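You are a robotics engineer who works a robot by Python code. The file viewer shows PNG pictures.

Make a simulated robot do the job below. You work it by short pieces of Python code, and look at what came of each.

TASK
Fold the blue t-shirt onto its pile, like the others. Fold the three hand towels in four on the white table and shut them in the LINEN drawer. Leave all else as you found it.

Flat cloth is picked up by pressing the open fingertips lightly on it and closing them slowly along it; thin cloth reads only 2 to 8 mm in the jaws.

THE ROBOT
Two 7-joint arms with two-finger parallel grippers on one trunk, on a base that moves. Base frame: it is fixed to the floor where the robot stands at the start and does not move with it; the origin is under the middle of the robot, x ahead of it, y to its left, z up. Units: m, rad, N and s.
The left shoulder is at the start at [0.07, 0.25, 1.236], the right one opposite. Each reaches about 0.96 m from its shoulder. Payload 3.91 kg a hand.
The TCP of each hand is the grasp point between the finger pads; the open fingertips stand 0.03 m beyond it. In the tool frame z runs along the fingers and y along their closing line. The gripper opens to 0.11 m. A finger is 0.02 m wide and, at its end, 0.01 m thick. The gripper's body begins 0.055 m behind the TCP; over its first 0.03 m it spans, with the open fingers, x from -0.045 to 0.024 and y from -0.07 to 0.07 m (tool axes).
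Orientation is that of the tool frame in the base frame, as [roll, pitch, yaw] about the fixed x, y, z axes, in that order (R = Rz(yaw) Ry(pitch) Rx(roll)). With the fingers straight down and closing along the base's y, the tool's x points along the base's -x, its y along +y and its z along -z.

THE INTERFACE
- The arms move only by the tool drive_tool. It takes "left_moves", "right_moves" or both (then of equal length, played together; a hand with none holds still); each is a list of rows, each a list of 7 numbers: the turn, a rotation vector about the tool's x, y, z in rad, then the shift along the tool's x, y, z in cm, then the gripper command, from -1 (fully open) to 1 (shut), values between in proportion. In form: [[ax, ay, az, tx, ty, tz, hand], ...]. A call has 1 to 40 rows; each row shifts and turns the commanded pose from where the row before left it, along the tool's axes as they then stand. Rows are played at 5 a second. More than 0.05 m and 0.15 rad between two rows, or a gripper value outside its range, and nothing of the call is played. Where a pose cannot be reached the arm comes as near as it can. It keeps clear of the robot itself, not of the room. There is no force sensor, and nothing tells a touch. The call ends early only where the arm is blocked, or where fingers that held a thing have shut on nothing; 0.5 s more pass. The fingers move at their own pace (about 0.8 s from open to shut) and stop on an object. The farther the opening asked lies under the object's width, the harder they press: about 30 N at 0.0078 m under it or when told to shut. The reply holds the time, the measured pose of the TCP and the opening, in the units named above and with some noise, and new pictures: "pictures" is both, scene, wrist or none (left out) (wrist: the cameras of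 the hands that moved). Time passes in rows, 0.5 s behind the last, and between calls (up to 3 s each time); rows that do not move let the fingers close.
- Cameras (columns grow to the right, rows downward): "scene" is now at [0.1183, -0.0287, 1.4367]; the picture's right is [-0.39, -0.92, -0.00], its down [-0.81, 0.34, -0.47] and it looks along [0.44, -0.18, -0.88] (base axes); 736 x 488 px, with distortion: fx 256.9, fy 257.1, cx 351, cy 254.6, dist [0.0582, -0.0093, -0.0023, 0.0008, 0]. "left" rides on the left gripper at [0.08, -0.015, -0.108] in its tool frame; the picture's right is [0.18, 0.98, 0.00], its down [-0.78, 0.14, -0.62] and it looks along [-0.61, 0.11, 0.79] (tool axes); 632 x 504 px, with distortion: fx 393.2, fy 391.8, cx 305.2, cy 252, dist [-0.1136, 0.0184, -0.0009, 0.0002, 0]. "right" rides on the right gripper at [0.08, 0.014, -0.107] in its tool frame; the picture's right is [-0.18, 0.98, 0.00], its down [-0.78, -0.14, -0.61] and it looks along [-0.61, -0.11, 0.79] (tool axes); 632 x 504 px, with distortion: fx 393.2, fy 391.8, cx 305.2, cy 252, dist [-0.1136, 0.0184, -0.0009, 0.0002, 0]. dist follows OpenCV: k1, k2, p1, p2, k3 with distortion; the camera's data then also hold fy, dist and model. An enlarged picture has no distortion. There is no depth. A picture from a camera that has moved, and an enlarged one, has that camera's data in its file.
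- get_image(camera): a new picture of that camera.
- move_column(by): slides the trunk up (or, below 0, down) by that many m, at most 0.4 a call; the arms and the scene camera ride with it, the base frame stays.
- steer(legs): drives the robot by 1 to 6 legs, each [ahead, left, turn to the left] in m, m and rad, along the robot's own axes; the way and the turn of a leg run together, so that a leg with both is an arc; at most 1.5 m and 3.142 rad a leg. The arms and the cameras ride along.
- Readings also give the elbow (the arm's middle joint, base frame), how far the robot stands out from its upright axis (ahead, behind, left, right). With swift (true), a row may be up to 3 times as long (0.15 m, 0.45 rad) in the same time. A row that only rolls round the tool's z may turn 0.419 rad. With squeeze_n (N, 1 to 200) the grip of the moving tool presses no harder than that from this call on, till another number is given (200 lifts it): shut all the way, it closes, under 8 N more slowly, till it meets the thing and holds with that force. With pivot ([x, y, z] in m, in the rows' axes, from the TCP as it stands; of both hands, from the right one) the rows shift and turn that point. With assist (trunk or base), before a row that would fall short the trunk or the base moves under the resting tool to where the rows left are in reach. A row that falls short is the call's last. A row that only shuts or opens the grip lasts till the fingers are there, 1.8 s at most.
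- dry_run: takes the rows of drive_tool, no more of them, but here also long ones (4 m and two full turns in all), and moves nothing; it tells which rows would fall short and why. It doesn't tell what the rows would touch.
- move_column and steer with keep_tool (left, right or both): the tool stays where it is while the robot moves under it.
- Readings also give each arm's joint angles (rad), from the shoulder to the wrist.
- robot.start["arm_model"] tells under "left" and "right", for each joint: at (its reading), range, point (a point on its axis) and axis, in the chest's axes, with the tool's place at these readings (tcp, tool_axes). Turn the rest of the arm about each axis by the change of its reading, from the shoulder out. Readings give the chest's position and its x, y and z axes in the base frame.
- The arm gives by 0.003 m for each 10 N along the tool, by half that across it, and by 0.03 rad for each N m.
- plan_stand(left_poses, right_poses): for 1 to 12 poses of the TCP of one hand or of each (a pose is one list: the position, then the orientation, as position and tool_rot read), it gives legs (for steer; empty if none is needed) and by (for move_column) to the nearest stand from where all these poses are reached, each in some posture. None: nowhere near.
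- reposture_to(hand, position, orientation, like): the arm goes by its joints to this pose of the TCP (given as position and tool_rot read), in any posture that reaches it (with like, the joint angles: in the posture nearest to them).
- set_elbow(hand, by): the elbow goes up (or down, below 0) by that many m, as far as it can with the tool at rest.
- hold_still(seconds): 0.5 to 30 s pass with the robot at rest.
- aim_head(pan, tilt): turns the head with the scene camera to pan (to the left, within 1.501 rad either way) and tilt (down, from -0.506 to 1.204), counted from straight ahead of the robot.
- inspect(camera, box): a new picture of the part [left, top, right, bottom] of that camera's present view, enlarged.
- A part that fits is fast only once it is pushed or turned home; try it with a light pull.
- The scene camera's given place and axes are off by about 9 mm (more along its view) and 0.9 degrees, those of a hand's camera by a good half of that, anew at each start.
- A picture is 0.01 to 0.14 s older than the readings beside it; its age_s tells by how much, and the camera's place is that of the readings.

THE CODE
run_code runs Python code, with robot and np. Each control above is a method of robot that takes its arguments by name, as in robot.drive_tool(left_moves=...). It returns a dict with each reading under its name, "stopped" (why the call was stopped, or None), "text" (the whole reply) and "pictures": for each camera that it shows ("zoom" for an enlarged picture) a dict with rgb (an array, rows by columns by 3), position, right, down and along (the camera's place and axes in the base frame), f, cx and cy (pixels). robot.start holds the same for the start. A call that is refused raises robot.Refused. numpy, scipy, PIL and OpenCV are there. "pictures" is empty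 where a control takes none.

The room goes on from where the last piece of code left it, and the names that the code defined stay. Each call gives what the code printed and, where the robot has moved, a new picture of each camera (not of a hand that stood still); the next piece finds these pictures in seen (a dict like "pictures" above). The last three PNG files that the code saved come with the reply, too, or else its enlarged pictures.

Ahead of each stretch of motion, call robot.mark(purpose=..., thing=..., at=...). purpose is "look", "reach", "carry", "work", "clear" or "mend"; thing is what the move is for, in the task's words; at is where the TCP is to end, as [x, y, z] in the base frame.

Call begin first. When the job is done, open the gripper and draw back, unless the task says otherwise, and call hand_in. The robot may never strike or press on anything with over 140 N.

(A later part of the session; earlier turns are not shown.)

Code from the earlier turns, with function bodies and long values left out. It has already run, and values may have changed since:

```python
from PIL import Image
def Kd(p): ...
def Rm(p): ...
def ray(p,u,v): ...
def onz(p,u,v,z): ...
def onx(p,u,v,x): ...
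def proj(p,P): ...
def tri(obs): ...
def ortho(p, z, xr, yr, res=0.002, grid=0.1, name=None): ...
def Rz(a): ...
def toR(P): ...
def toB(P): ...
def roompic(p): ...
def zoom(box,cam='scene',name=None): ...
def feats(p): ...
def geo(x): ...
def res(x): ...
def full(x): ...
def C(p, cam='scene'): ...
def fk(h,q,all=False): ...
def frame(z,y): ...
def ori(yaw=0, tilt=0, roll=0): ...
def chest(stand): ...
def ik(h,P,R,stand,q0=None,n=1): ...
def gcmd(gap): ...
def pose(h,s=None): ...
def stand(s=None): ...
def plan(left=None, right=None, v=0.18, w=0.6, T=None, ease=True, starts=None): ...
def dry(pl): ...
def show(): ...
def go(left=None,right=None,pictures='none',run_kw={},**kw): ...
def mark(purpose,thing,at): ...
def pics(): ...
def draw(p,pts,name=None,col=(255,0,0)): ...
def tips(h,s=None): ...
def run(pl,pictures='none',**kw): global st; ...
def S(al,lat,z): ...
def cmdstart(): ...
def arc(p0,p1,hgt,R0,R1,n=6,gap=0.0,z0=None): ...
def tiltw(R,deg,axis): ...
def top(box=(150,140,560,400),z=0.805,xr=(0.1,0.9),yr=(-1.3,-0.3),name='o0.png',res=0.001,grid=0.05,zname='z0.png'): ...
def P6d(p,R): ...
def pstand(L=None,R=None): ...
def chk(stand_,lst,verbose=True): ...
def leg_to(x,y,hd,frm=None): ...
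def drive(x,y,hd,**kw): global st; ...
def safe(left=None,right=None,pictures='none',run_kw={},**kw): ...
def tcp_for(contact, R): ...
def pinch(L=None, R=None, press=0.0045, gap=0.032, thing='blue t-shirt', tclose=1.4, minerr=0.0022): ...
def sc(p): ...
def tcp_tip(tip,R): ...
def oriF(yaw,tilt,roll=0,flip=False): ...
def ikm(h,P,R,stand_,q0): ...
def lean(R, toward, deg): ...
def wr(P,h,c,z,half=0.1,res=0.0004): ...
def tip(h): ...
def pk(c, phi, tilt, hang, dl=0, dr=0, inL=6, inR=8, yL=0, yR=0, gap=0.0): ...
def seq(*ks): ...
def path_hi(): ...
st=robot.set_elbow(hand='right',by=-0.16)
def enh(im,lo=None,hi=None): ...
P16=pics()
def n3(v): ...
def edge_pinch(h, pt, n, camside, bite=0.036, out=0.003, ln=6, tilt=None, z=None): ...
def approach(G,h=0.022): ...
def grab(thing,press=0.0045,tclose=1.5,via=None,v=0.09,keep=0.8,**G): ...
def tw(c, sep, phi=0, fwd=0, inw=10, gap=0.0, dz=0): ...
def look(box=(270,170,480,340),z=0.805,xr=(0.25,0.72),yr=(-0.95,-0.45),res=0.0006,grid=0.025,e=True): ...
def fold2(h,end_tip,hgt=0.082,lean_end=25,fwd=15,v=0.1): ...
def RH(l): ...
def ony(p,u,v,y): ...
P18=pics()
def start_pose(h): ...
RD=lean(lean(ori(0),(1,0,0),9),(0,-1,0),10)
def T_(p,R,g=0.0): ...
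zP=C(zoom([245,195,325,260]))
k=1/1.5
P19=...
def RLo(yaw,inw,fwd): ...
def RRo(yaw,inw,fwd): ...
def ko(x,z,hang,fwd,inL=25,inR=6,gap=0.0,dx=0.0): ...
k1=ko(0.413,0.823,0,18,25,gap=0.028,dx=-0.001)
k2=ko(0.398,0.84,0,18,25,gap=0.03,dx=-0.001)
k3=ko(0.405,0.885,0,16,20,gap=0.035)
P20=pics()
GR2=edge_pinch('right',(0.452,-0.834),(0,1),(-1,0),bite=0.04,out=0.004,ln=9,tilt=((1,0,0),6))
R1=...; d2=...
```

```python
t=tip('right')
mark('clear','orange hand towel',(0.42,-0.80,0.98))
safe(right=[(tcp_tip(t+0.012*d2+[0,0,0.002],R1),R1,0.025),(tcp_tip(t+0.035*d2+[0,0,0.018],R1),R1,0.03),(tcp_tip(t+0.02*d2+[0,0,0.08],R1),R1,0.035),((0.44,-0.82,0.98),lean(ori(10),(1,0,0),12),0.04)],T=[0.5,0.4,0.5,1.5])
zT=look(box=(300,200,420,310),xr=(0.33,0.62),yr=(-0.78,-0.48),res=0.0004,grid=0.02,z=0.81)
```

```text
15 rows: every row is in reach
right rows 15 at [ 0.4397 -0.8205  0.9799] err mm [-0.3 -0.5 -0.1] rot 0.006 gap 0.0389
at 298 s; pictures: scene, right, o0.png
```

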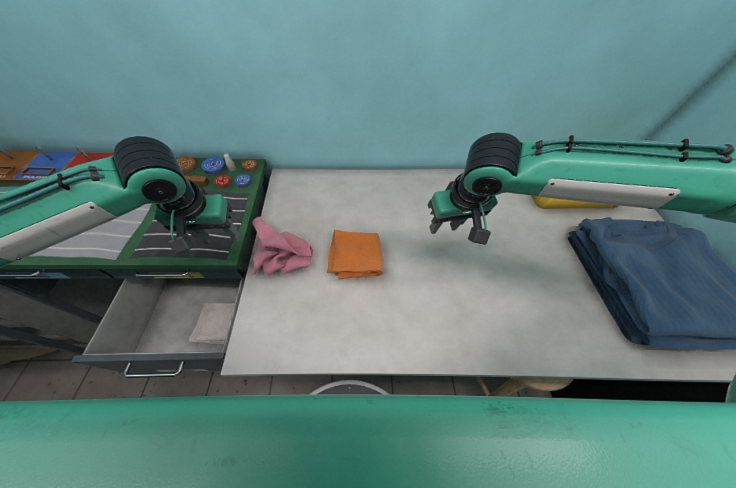

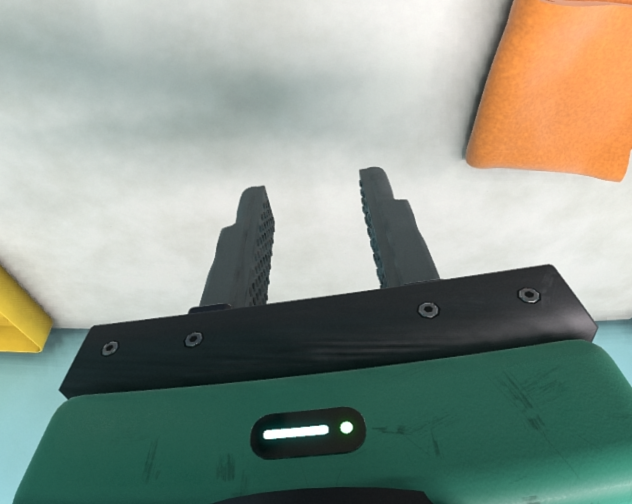

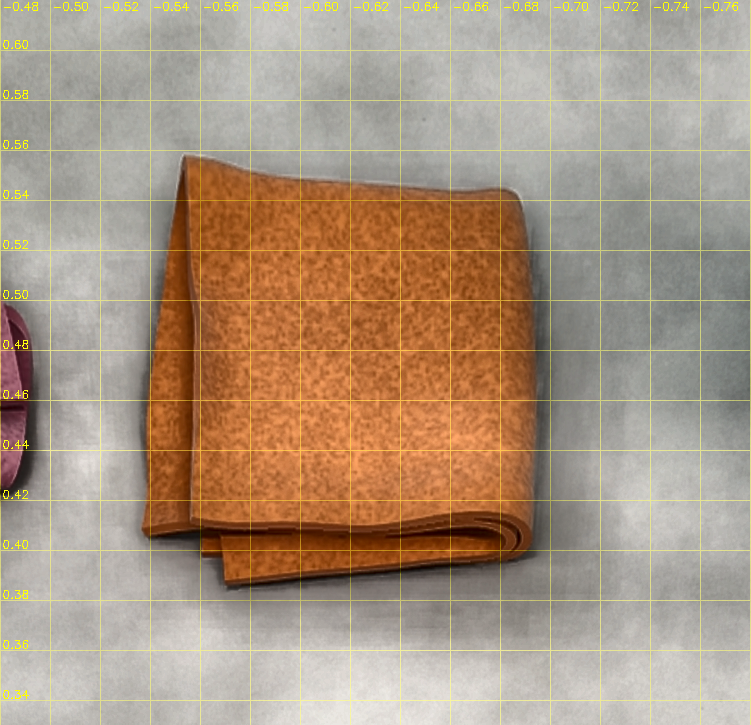

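```python
GP=edge_pinch('left',(0.464,-0.539),(0,-1),(-1,0),bite=0.068,out=0.004,ln=9,tilt=((1,0,0),8))
grab('orange hand towel',left=GP,tclose=2.0,via={'left':[((0.45,-0.50,0.95),lean(GP['R'],(0,1,0),3),GP['gap'])]},v=0.15)
Image.fromarray(zoom([160,40,470,290],'left')['rgb']).save('z0.png')
t=tip('left'); RP=lean(lean(ori(0),(1,0,0),8),(0,-1,0),8)
mark('carry','orange hand towel',(0.36,0.02,0.57))
safe(left=[(tcp_tip(t+[0,-0.01,0.085],RP),RP,0.0)],v=0.1)
Image.fromarray(zoom([300,200,420,300])['rgb']).save('z1.png')
```

```text
14 rows: every row is in reach
left rows 14 at [ 0.4706 -0.5677  0.8384] err mm [ 0.8 -1.4  4.6] rot 0.004 gap 0.0706
left rows 13 at [ 0.4712 -0.5911  0.8381] err mm [1.4 0.8 9.2] rot 0.012 gap 0.0161
7 rows: every row is in reach
left rows 7 at [ 0.4721 -0.6017  0.9238] err mm [0.8 0.2 0.6] rot 0.003 gap 0.0152
at 307 s; pictures: scene, left, z0.png, z1.png
```

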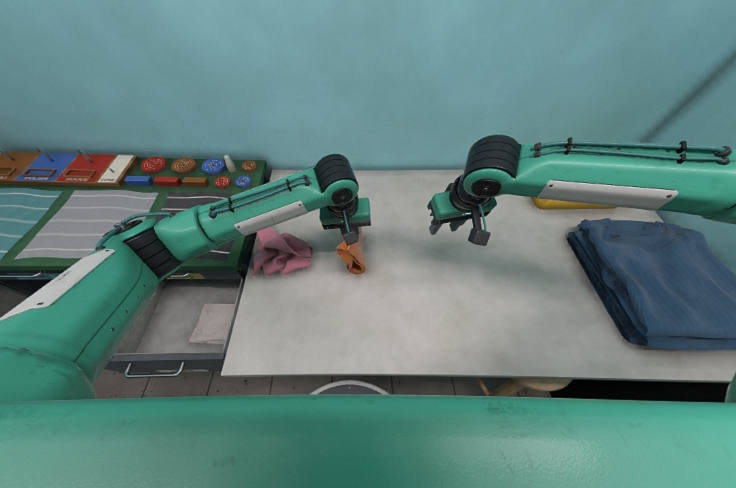

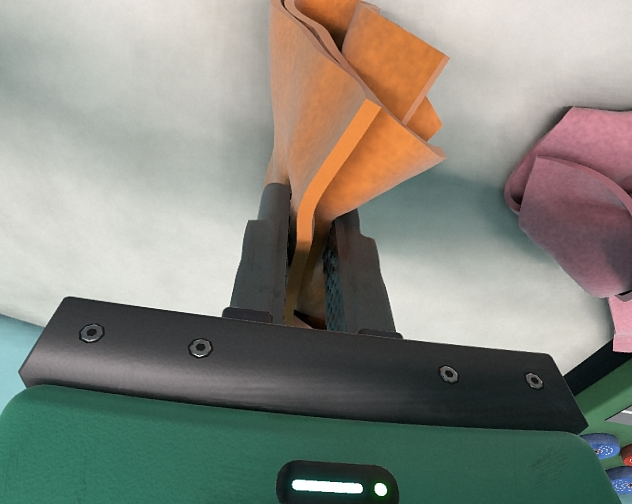

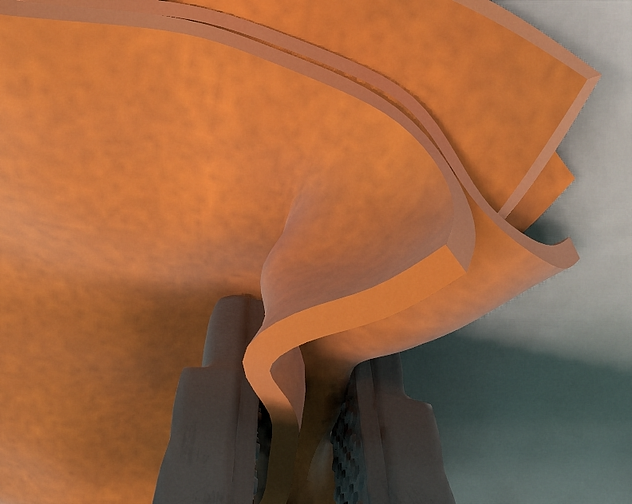

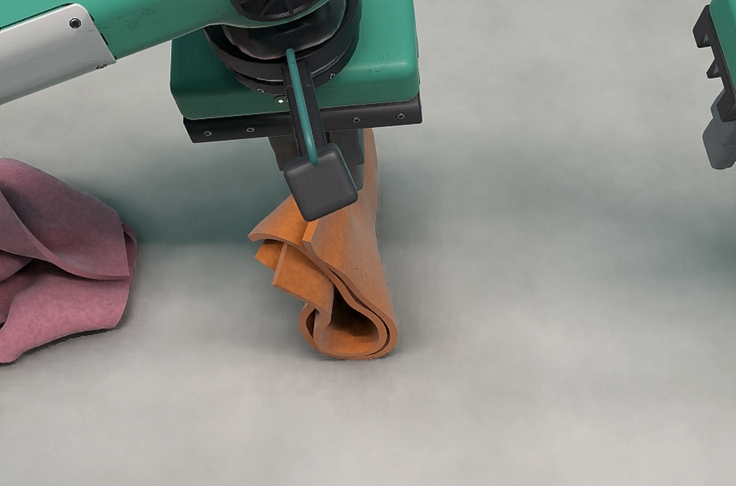

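```python
RD0=lean(lean(ori(0),(1,0,0),9),(0,-1,0),4); RD1=lean(lean(ori(0),(1,0,0),9),(0,1,0),7)
safe(left=[T_((0.45,-0.55,0.975),RP),T_((0.36,-0.30,0.985),RD),T_((0.325,-0.09,0.92),RD0),T_((0.33,-0.045,0.78),RD0),T_((0.345,-0.045,0.665),RD0)],v=0.18); show()
zD=C(zoom([50,250,270,400],name='z0.png'))
```

```text
26 rows: every row is in reach
left rows 26 at [ 0.3385 -0.0435  0.6953] err mm [-1.8 -0.6  0.7] rot 0.004 gap 0.015
left [ 0.3385 -0.0435  0.6953] z [ 0.15 -0.07 -0.99] y [-0.    1.   -0.07] gap 0.015 q [0.468, 1.342, -1.253, 1.588, 1.293, -0.649, 0.319] elb [0.05 0.04 1.14]
right [ 0.4397 -0.8204  0.9804] z [ 0.21  0.   -0.98] y [-0.17  0.98 -0.04] gap 0.0389 q [1.55, 0.918, -1.744, 2.119, 1.257, -1.344, 1.072] elb [ 0.25 -1.16  1.23]
stand [-0.079 -0.599 -0.003  1.235] t 312.9 out [0.55, 0.29, 0.7, 0.63]
at 313 s; pictures: scene, left, z0.png
```

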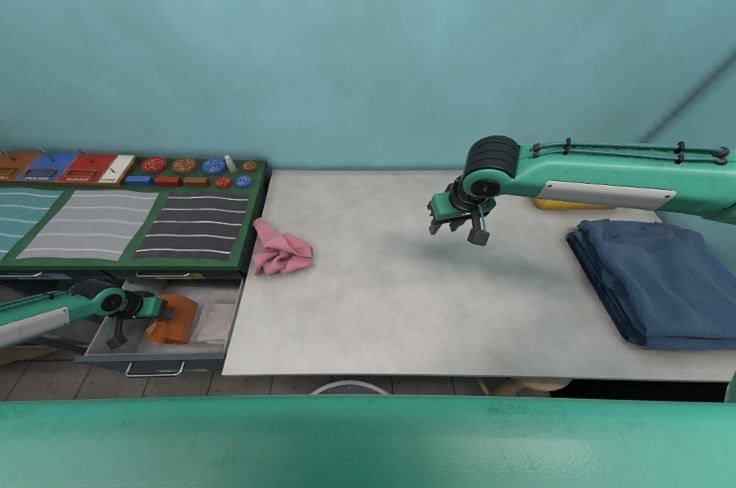

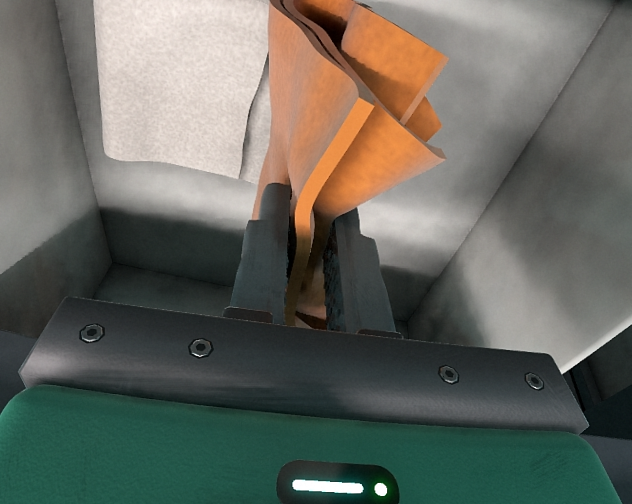

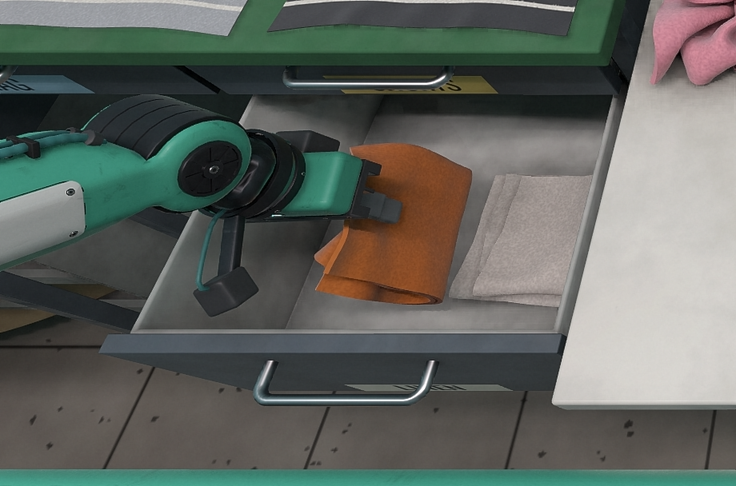

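```python
PL=C(seen['left'],'left')
print(onz(PL,607,12,0.522),onz(PL,415,303,0.522),onz(PL,620,335,0.68),onz(PL,570,366,0.68), onz(PL,100,205,0.522))
print(onz(zD,290,325,0.518),onz(zD,382,100,0.518))
```

```text
[0.262  0.1107 0.522 ] [0.5645 0.1038 0.522 ] [0.3688 0.1195 0.68  ] [0.4025 0.1155 0.68  ] [ 0.5093 -0.2324  0.522 ]
[0.2705 0.1053 0.518 ] [0.5334 0.108  0.518 ]
at 313 s; pictures: none, as the robot has not moved
```

```python
RDm=lean(lean(ori(0),(1,0,0),9),(0,1,0),2); RD1=lean(lean(ori(0),(1,0,0),9),(0,1,0),9)
safe(left=[T_((0.358,-0.042,0.618),RD0),T_((0.366,-0.01,0.58),RDm),T_((0.367,0.032,0.546),RD1)],v=0.09)
mark('clear','orange hand towel',(0.33,-0.10,0.93))
safe(left=[T_((0.367,0.035,0.548),RD1,0.04),T_((0.365,0.033,0.60),RD1,0.04),T_((0.335,0.02,0.72),RDm,0.04),T_((0.32,-0.10,0.91),RD0,0.04)],T=[0.6,0.5,0.7,1.2])
zD=C(zoom([110,260,270,375],name='z0.png'))
Image.fromarray(ortho(C(robot.get_image(camera='left')['pictures']['left'],'left'),0.535,(0.25,0.50),(-0.26,0.14),res=0.0004,grid=0.02)).save('o0.png')
```

```text
11 rows: every row is in reach
left rows 11 at [0.3616 0.0271 0.5746] err mm [-0.7 -0.3 -0.7] rot 0.007 gap 0.014
15 rows: every row is in reach
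left rows 15 at [ 0.3147 -0.0979  0.9403] err mm [-0.6  0.   0.7] rot 0.004 gap 0.04
at 319 s; pictures: scene, left, z0.png, o0.png
```

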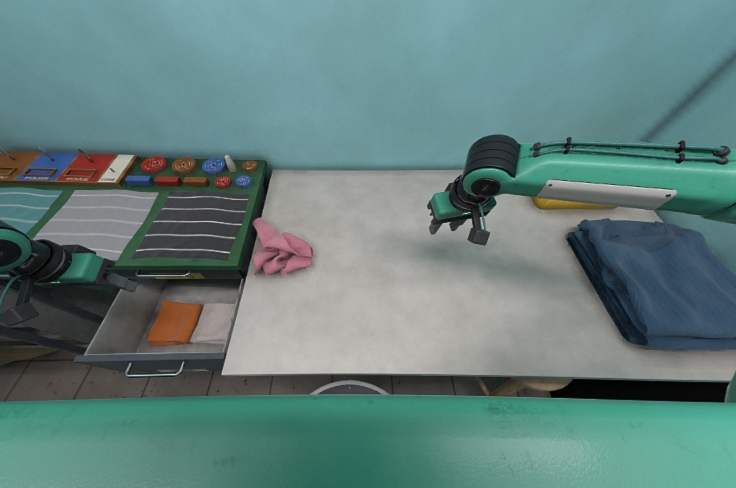

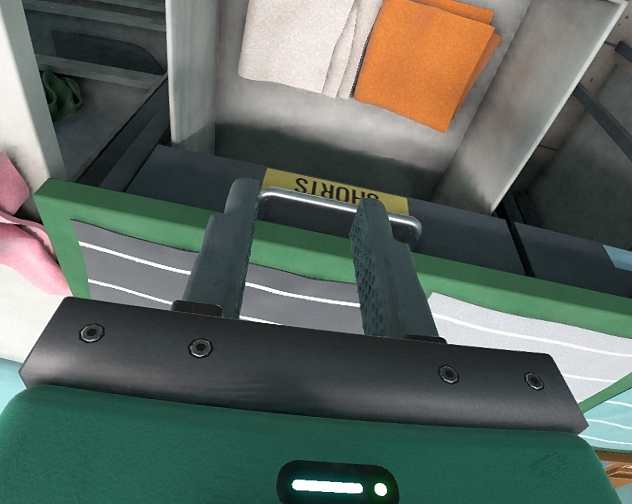

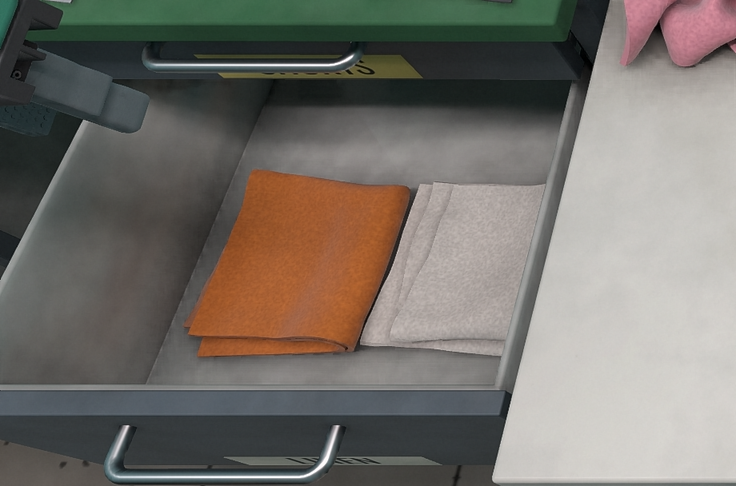

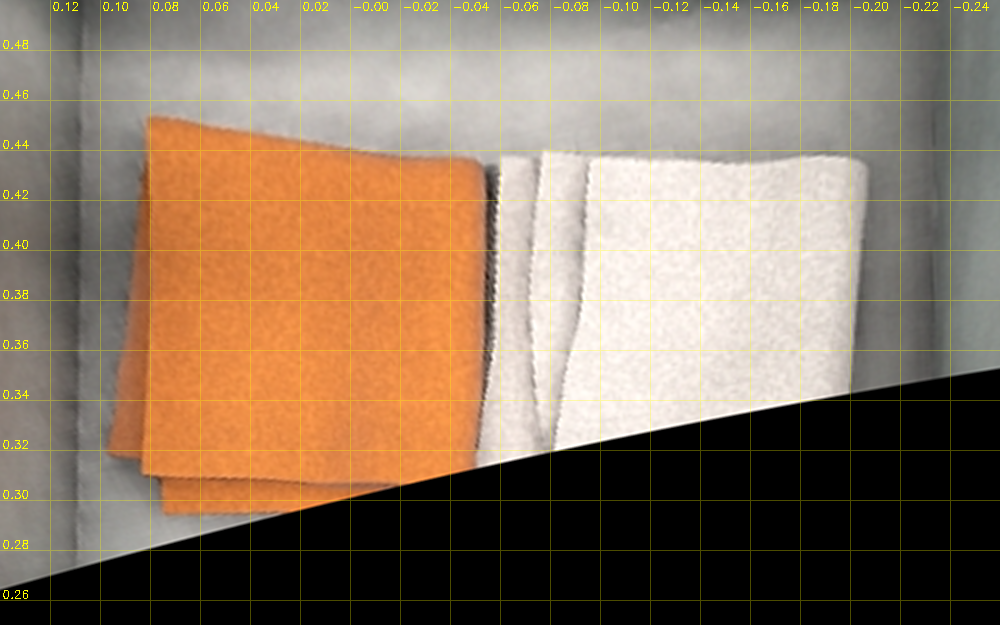

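```python
zP2=C(zoom([240,208,325,285])); Image.fromarray(zP2['rgb']).resize((1104,729),Image.LANCZOS).save('z0.png')
Image.fromarray(P20['left']['rgb'][0:280,30:330]).resize((1050,980),Image.LANCZOS).save('z1.png')
Image.fromarray(P19['right']['rgb'][0:300,330:632]).resize((906,900),Image.LANCZOS).save('z2.png')
```

```text
at 319 s; pictures: z0.png, z1.png, z2.png
```

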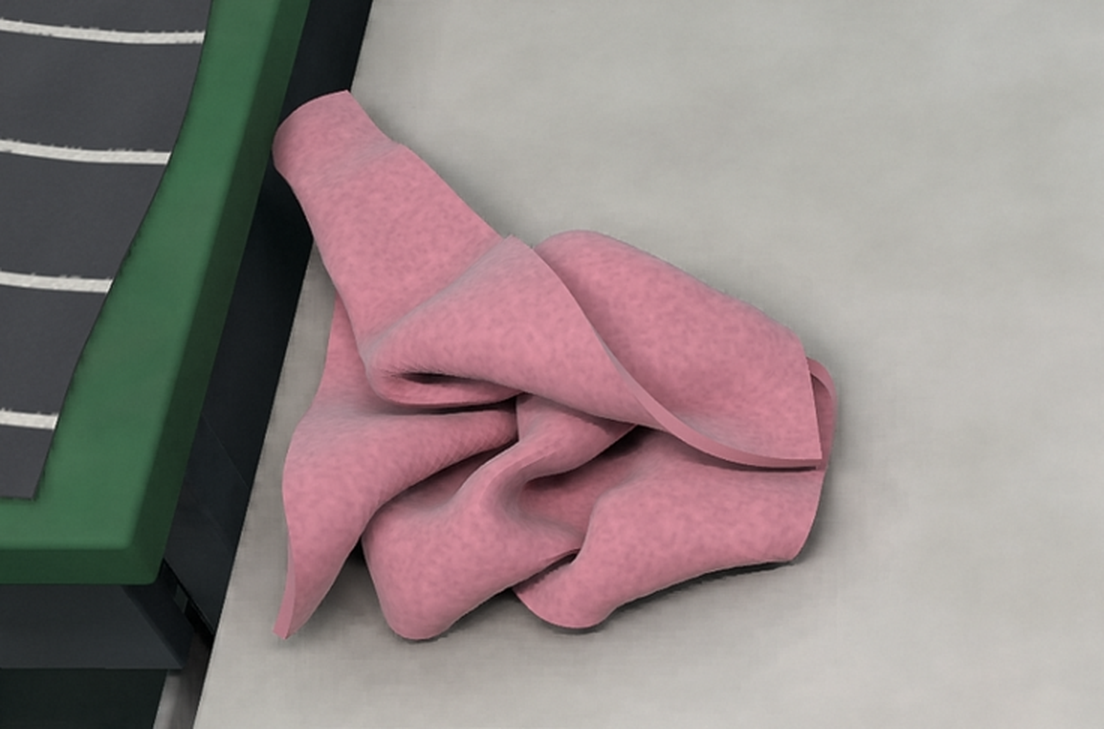

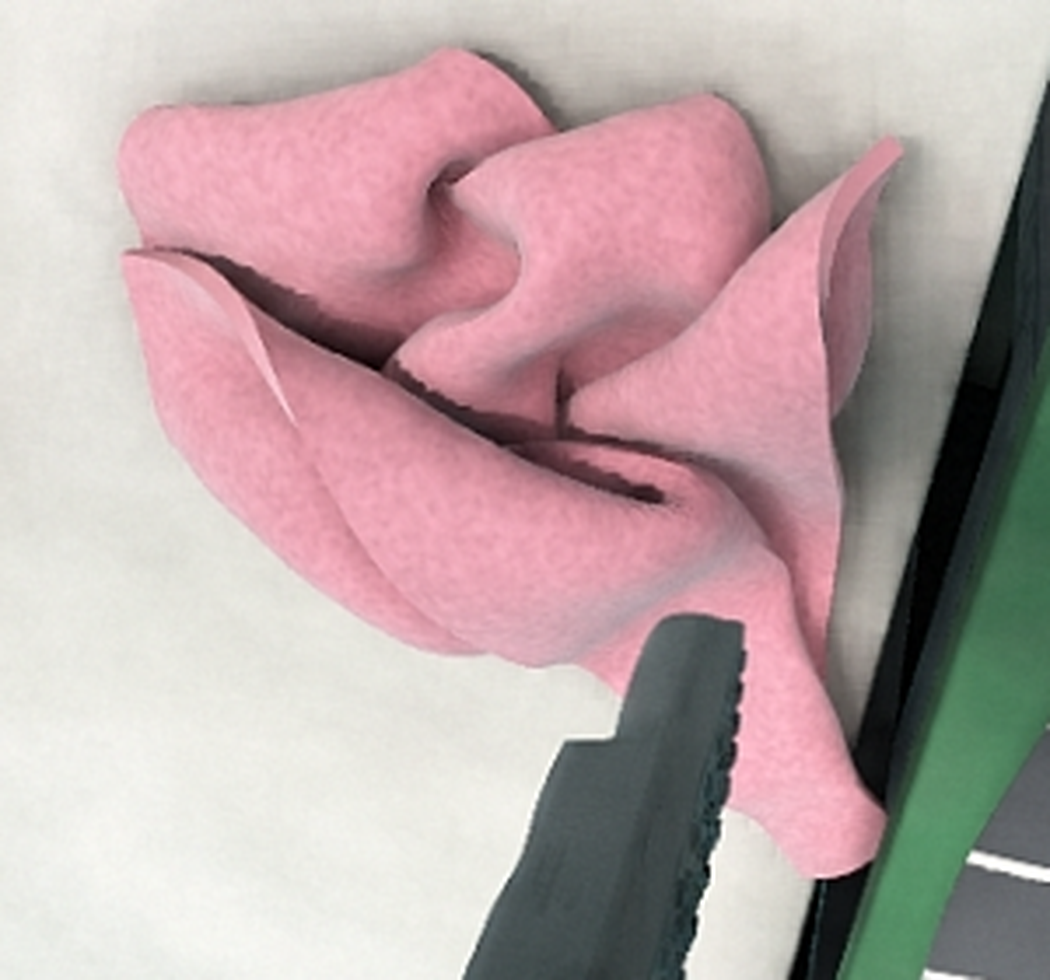

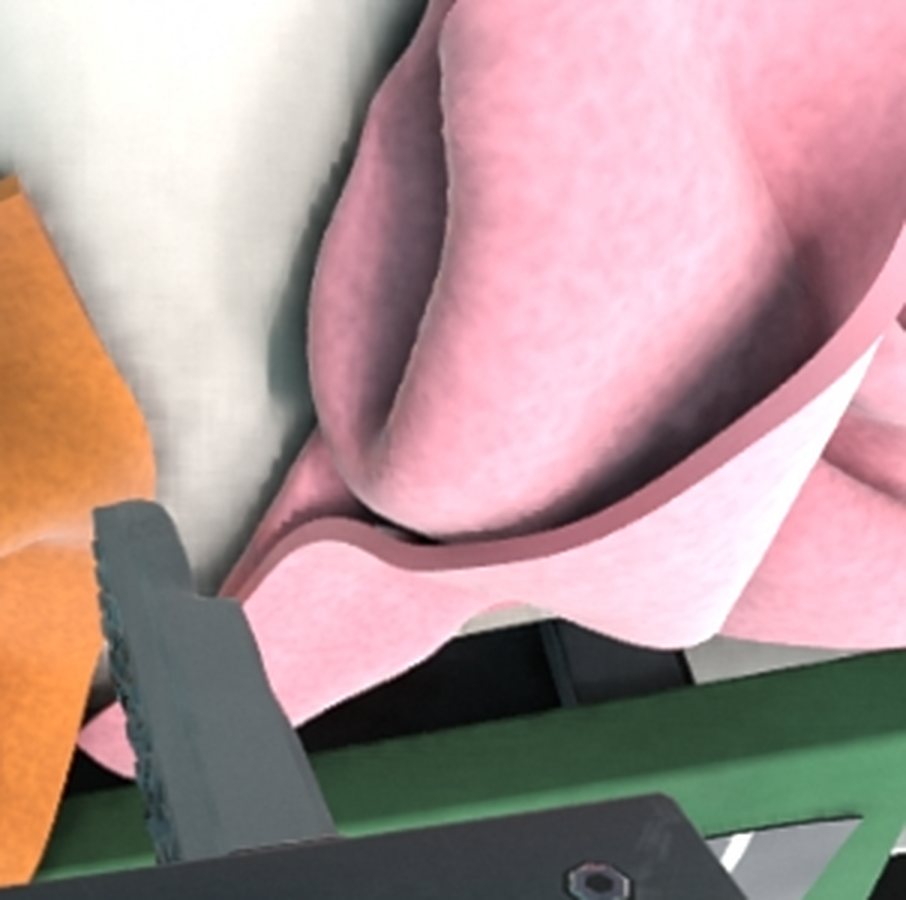

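```python
PL20=C(P20['left'],'left'); PR19=C(P19['right'],'right'); f=lambda u,v:(u/3.5+30,v/3.5); g3=lambda u,v:(u/3+330,v/3)
P1=tri([(zP2,821*k,460*k),(PL20,*f(124,254)),(zP,860*k,442*k),(C(P16['left'],'left'),576,107)]); print('P1',P1)
P2=tri([(zP2,347*k,91*k),(PL20,*f(808,876)),(PR19,*g3(78,742))]); print('P2',P2)
print('P3',tri([(zP2,282*k,636*k),(PL20,*f(897,145))]))
print('P1 other edge',tri([(zP2,803*k,340*k),(PL20,*f(157,405))]))
print('edge crest',tri([(zP2,512*k,237*k),(PL20,*f(545,668))]))
for uv in ((740,457),(660,412),(600,340)): print([onz(zP2,uv[0]*k,uv[1]*k,z) for z in (0.83,0.85)])
Image.fromarray(ortho(zP2,0.815,(0.38,0.64),(-0.53,-0.27),res=0.0003,grid=0.02)).save('o0.png')
Image.fromarray(P16['left']['rgb'][0:160,300:632]).resize((996,480),Image.LANCZOS).save('z1.png')
Image.fromarray(P18['left']['rgb']).save('z2.png')
```

```text
P1 (array([ 0.4619, -0.4892,  0.8107]), [0.002105241632648004, 0.0051263921962890376, 0.002379705768504216, 0.0029575906848646276])
P2 (array([ 0.6072, -0.3156,  0.8109]), [0.001891450242876722, 0.005755883066652939, 0.004771899114100463])
P3 (array([ 0.4093, -0.3321,  0.7957]), [0.0025482365691228267, 0.0025482365691228137])
P1 other edge (array([ 0.4992, -0.4816,  0.8169]), [0.0005696432198677642, 0.0005696432198676995])
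edge crest (array([ 0.5343, -0.388 ,  0.8302]), [0.0035291037822989244, 0.003529103782298858])
[array([ 0.4482, -0.4691,  0.83  ]), array([ 0.4354, -0.4734,  0.85  ])]
[array([ 0.4641, -0.4435,  0.83  ]), array([ 0.4508, -0.4487,  0.85  ])]
[array([ 0.4905, -0.4221,  0.83  ]), array([ 0.4763, -0.428 ,  0.85  ])]
at 319 s; pictures: o0.png, z1.png, z2.png
```

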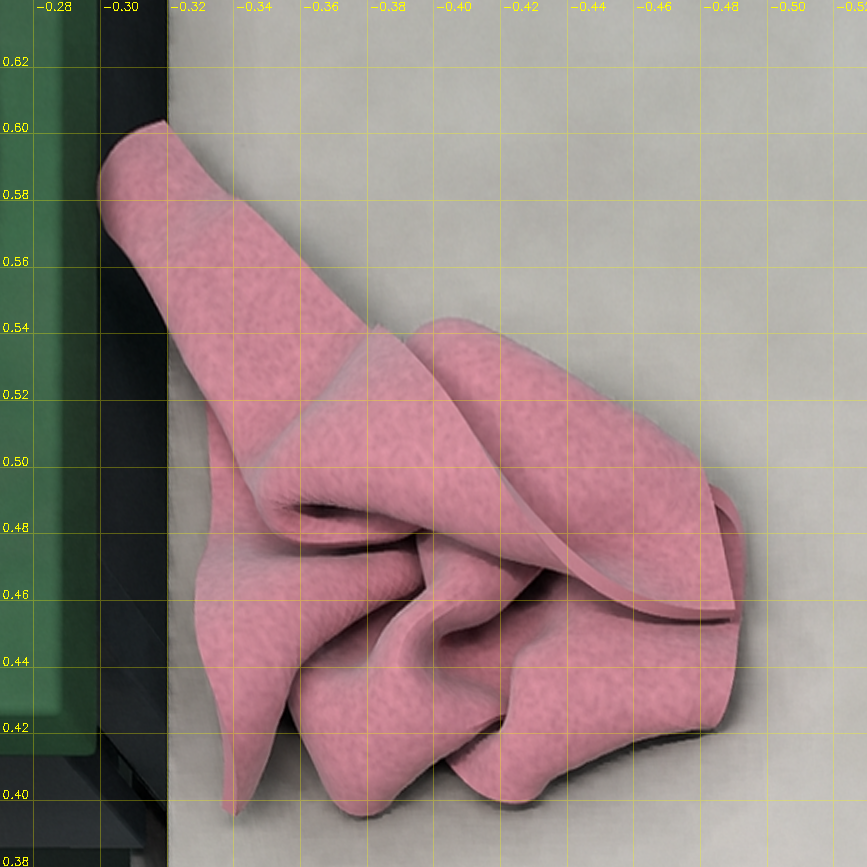

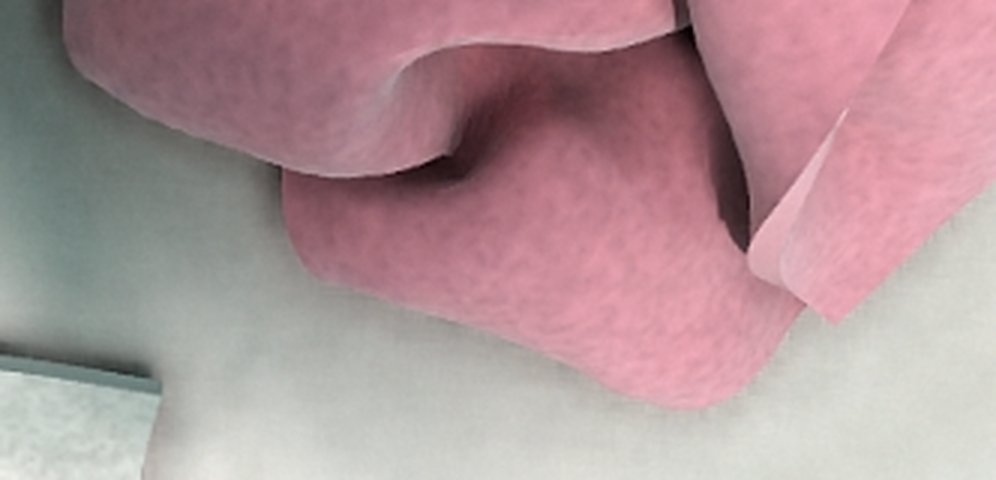

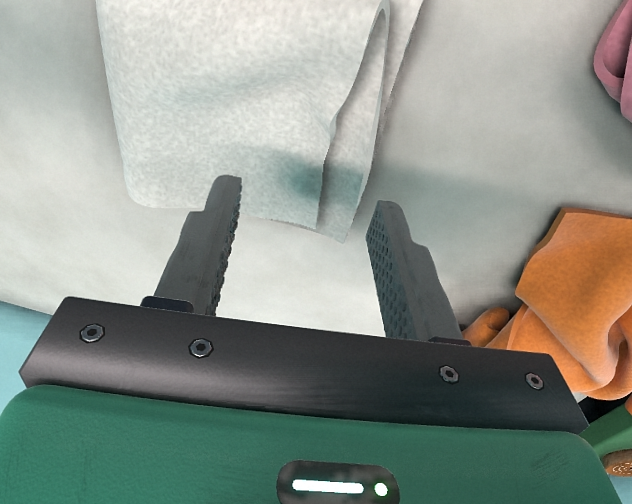

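```python
RP1=RRo(90,15,4); tP1=np.array([0.474,-0.474,0.82])
mark('reach','pink hand towel',tcp_tip(tP1,RP1))
safe(right=[((0.46,-0.66,0.96),RRo(55,10,8),0.038),T_(tP1+[0,-0.012,0.055],RP1,0.038)],left=[((0.38,-0.17,1.0),lean(ori(-35),(1,0,0),8),0.04),((0.47,-0.25,1.02),lean(ori(-75),(1,0,0),8),0.04)],v=0.2,w=0.7); show()
P21=pics(); zr=C(zoom([170,20,470,260],'right','z0.png'),'right')
```

```text
13 rows: every row is in reach
left rows 13 at [ 0.47   -0.2505  1.0187] err mm [ 0.  -0.5 -1.3] rot 0.006 gap 0.04
right rows 13 at [ 0.4747 -0.4944  0.904 ] err mm [ 2.7 -0.7  0.1] rot 0.005 gap 0.0389
left [ 0.47   -0.2505  1.0187] z [ 0.13 -0.   -0.99] y [0.96 0.26 0.13] gap 0.04 q [1.012, 1.072, -0.941, 1.972, 1.279, -1.688, -0.525] elb [ 0.17 -0.01  1.13]
right [ 0.4747 -0.4944  0.904 ] z [ 0.07  0.26 -0.96] y [-1.    0.   -0.07] gap 0.0389 q [1.419, 0.171, -1.758, 1.562, 1.381, -1.091, -0.143] elb [ 0.38 -0.9   1.17]
stand [-0.079 -0.599 -0.003  1.234] t 322.8 out [0.61, 0.29, 0.68, 0.36]
at 323 s; pictures: scene, right, left, z0.png
```

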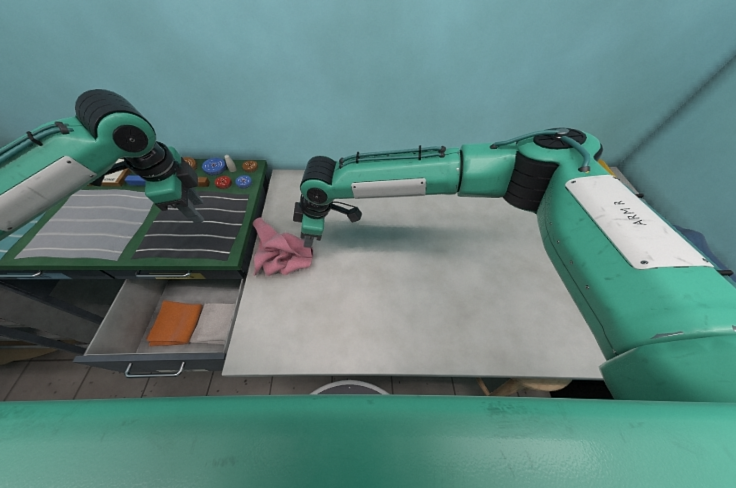

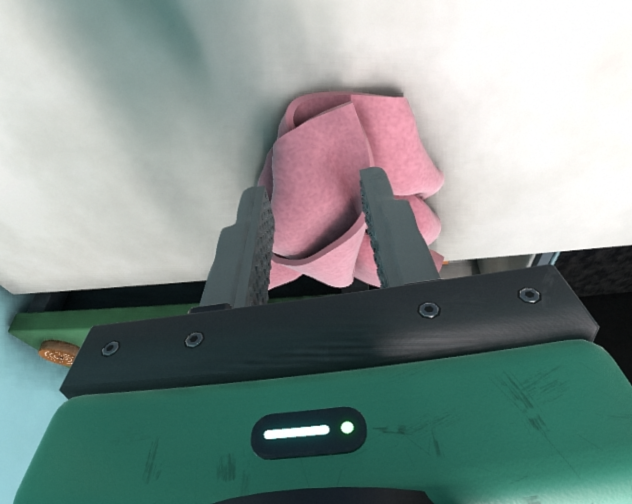

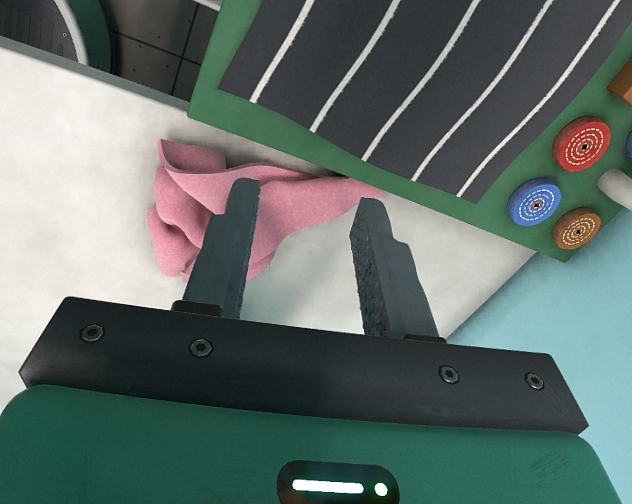

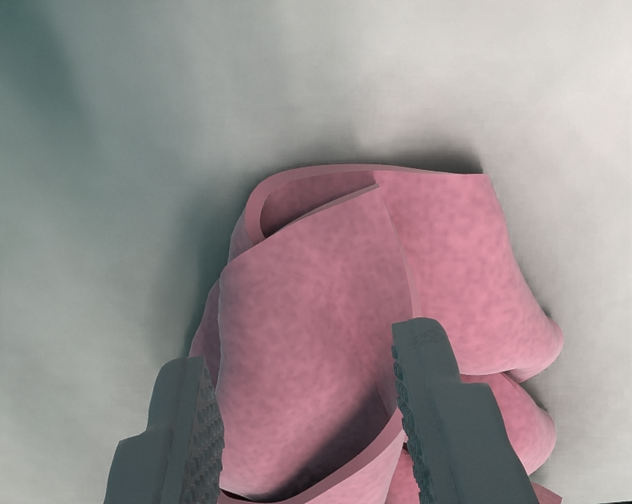

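```python
import inspect as _i
show()
```

```text
left [ 0.47   -0.2505  1.0187] z [ 0.13 -0.   -0.99] y [0.96 0.26 0.13] gap 0.04 q [1.012, 1.072, -0.941, 1.972, 1.279, -1.688, -0.525] elb [ 0.17 -0.01  1.13]
right [ 0.4747 -0.4944  0.904 ] z [ 0.07  0.26 -0.96] y [-1.    0.   -0.07] gap 0.0389 q [1.419, 0.171, -1.758, 1.562, 1.381, -1.091, -0.143] elb [ 0.38 -0.9   1.17]
stand [-0.079 -0.599 -0.003  1.234] t 322.8 out [0.61, 0.29, 0.68, 0.36]
at 323 s; pictures: none, as the robot has not moved
```

```python
P22=pics()
Image.fromarray(P22['right']['rgb']).resize((1264,1008),Image.LANCZOS).save('a.png')
Image.fromarray(P22['left']['rgb']).resize((1264,1008),Image.LANCZOS).save('b.png')
zz=look(box=(200,130,420,320),z=0.81,xr=(0.3,0.72),yr=(-0.68,-0.22),res=0.0005)
```

```text
at 323 s; pictures: a.png, b.png, o0.png
```

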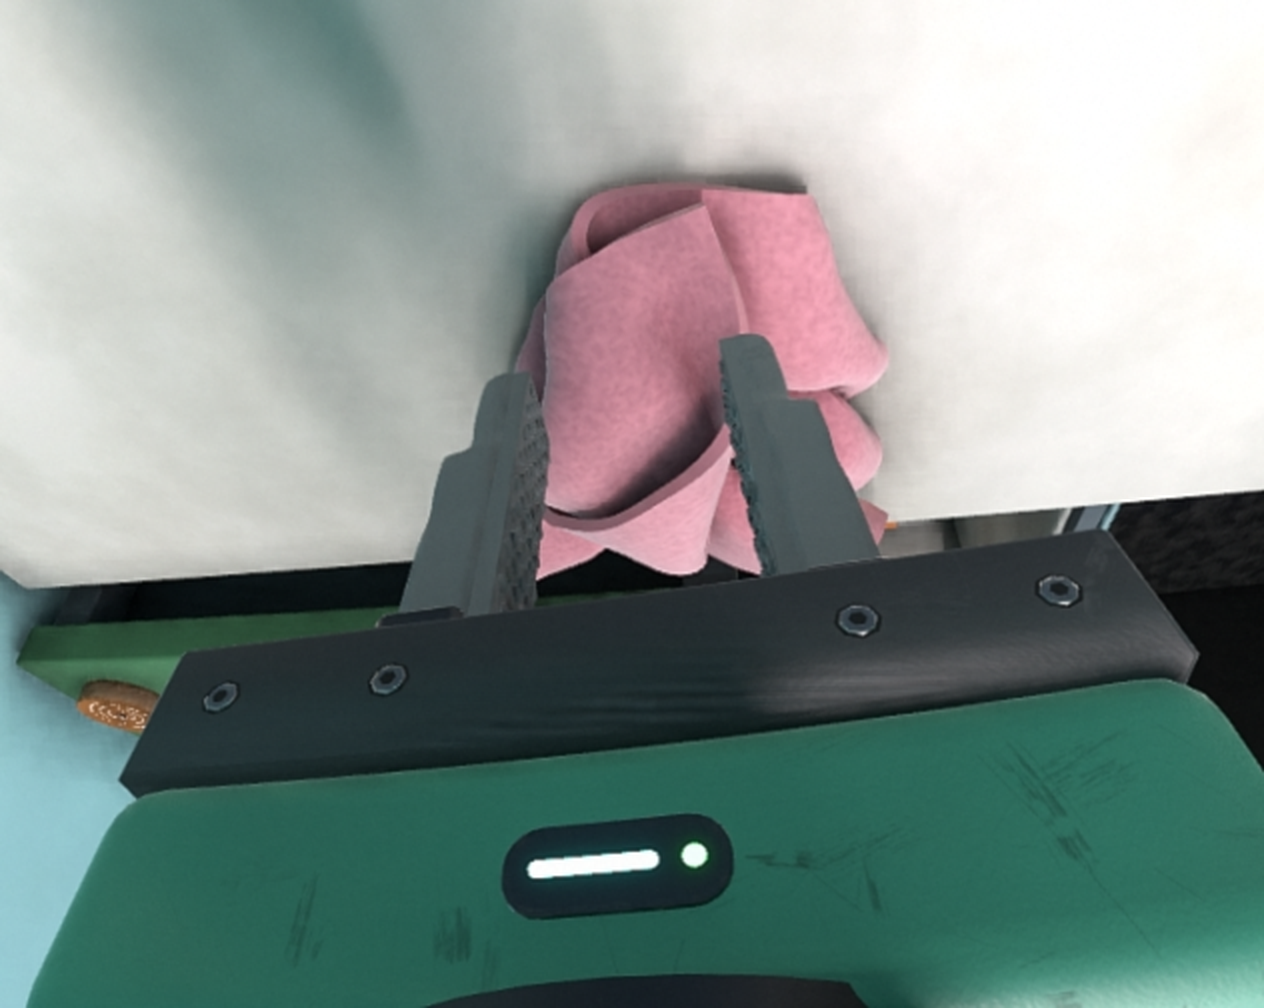

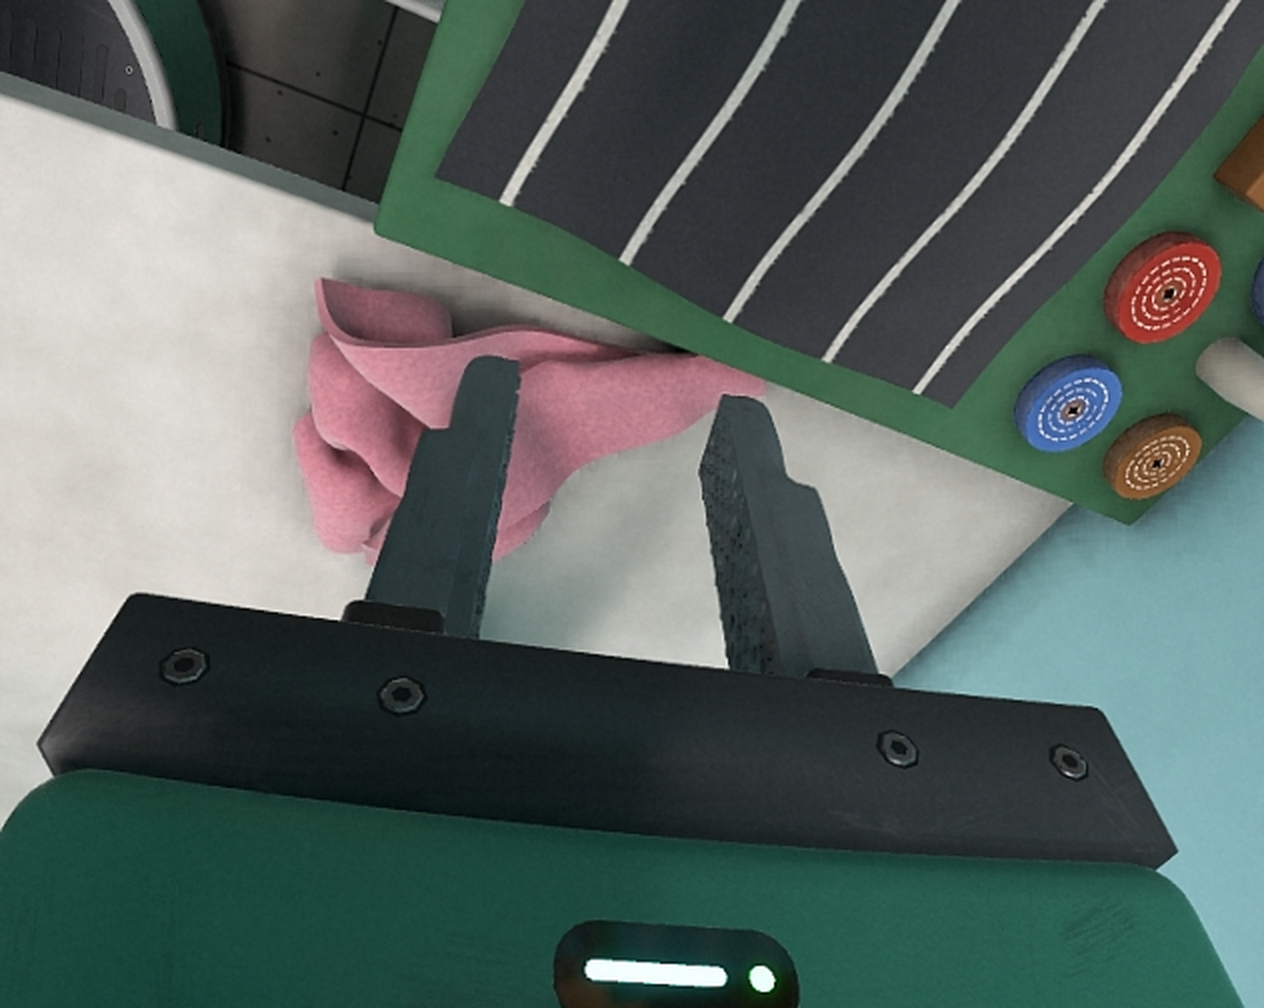

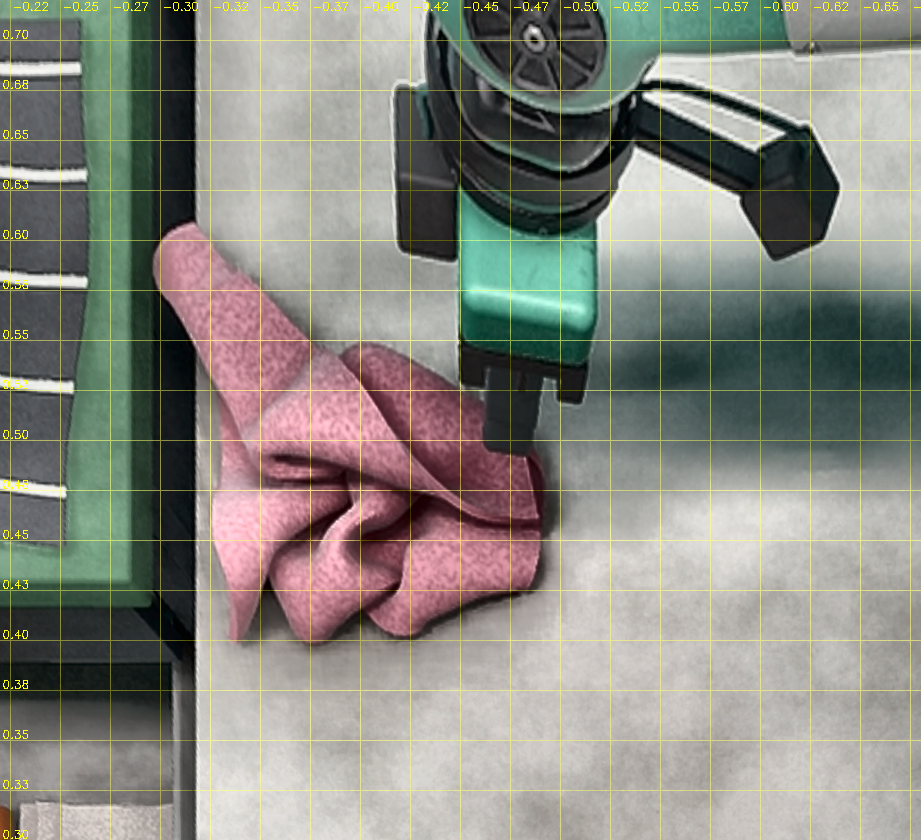

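```python
zr=zoom((240,70,470,300),'right')
cz=C(zr,'right')
print(zr['rgb'].shape, tP1, tip('right'))
im=zr['rgb'].copy()
import cv2
R=RP1
for z in (0.818,):
    for s in (-1,1):
        for w in (-0.01,0.01):
            p=np.array([tP1[0],tP1[1],z])+R[:,1]*s*0.019+R[:,0]*w
            u=proj(cz,p); cv2.circle(im,(int(u[0]),int(u[1])),4,(0,0,255),-1)
Image.fromarray(im).save('a.png')
```

```text
(504, 632, 3) [ 0.474 -0.474  0.82 ] [ 0.4768 -0.4868  0.8751]
Traceback (most recent call last):
  File "code113", line 11, in <module>
    u=proj(cz,p); cv2.circle(im,(int(u[0]),int(u[1])),4,(0,0,255),-1)
                                 ~~~^^^^^^
TypeError: only length-1 arrays can be converted to Python scalars
at 323 s; pictures: 390_zoom.png
```

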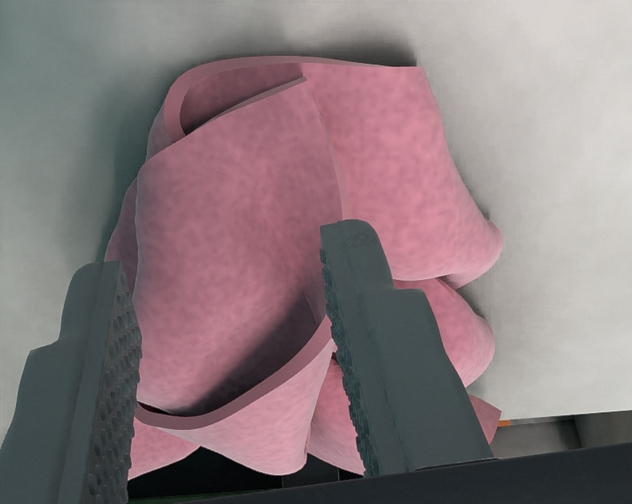

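```python
im=zr['rgb'].copy()
zs=zoom((270,215,350,285)); cs=C(zs); im2=zs['rgb'].copy()
def ov(im,c,t,R,gap,col):
    for s in (-1,1):
        pts=[np.array(t)+R[:,1]*s*(gap/2+a)+R[:,0]*w for a,w in ((0,-0.01),(0,0.01),(0.01,0.01),(0.01,-0.01))]
        u=np.array([np.ravel(proj(c,p)) for p in pts]); cv2.polylines(im,[u.astype(np.int32)],True,col,1)
ov(im,cz,(0.474,-0.472,0.816),RP1,0.038,(0,0,255)); ov(im2,cs,(0.474,-0.472,0.816),RP1,0.038,(0,0,255))
Image.fromarray(im).resize((1264,1008),Image.LANCZOS).save('a.png'); Image.fromarray(im2).save('b.png')
print(im2.shape)
```

```text
(486, 736, 3)
at 323 s; pictures: a.png, b.png
```

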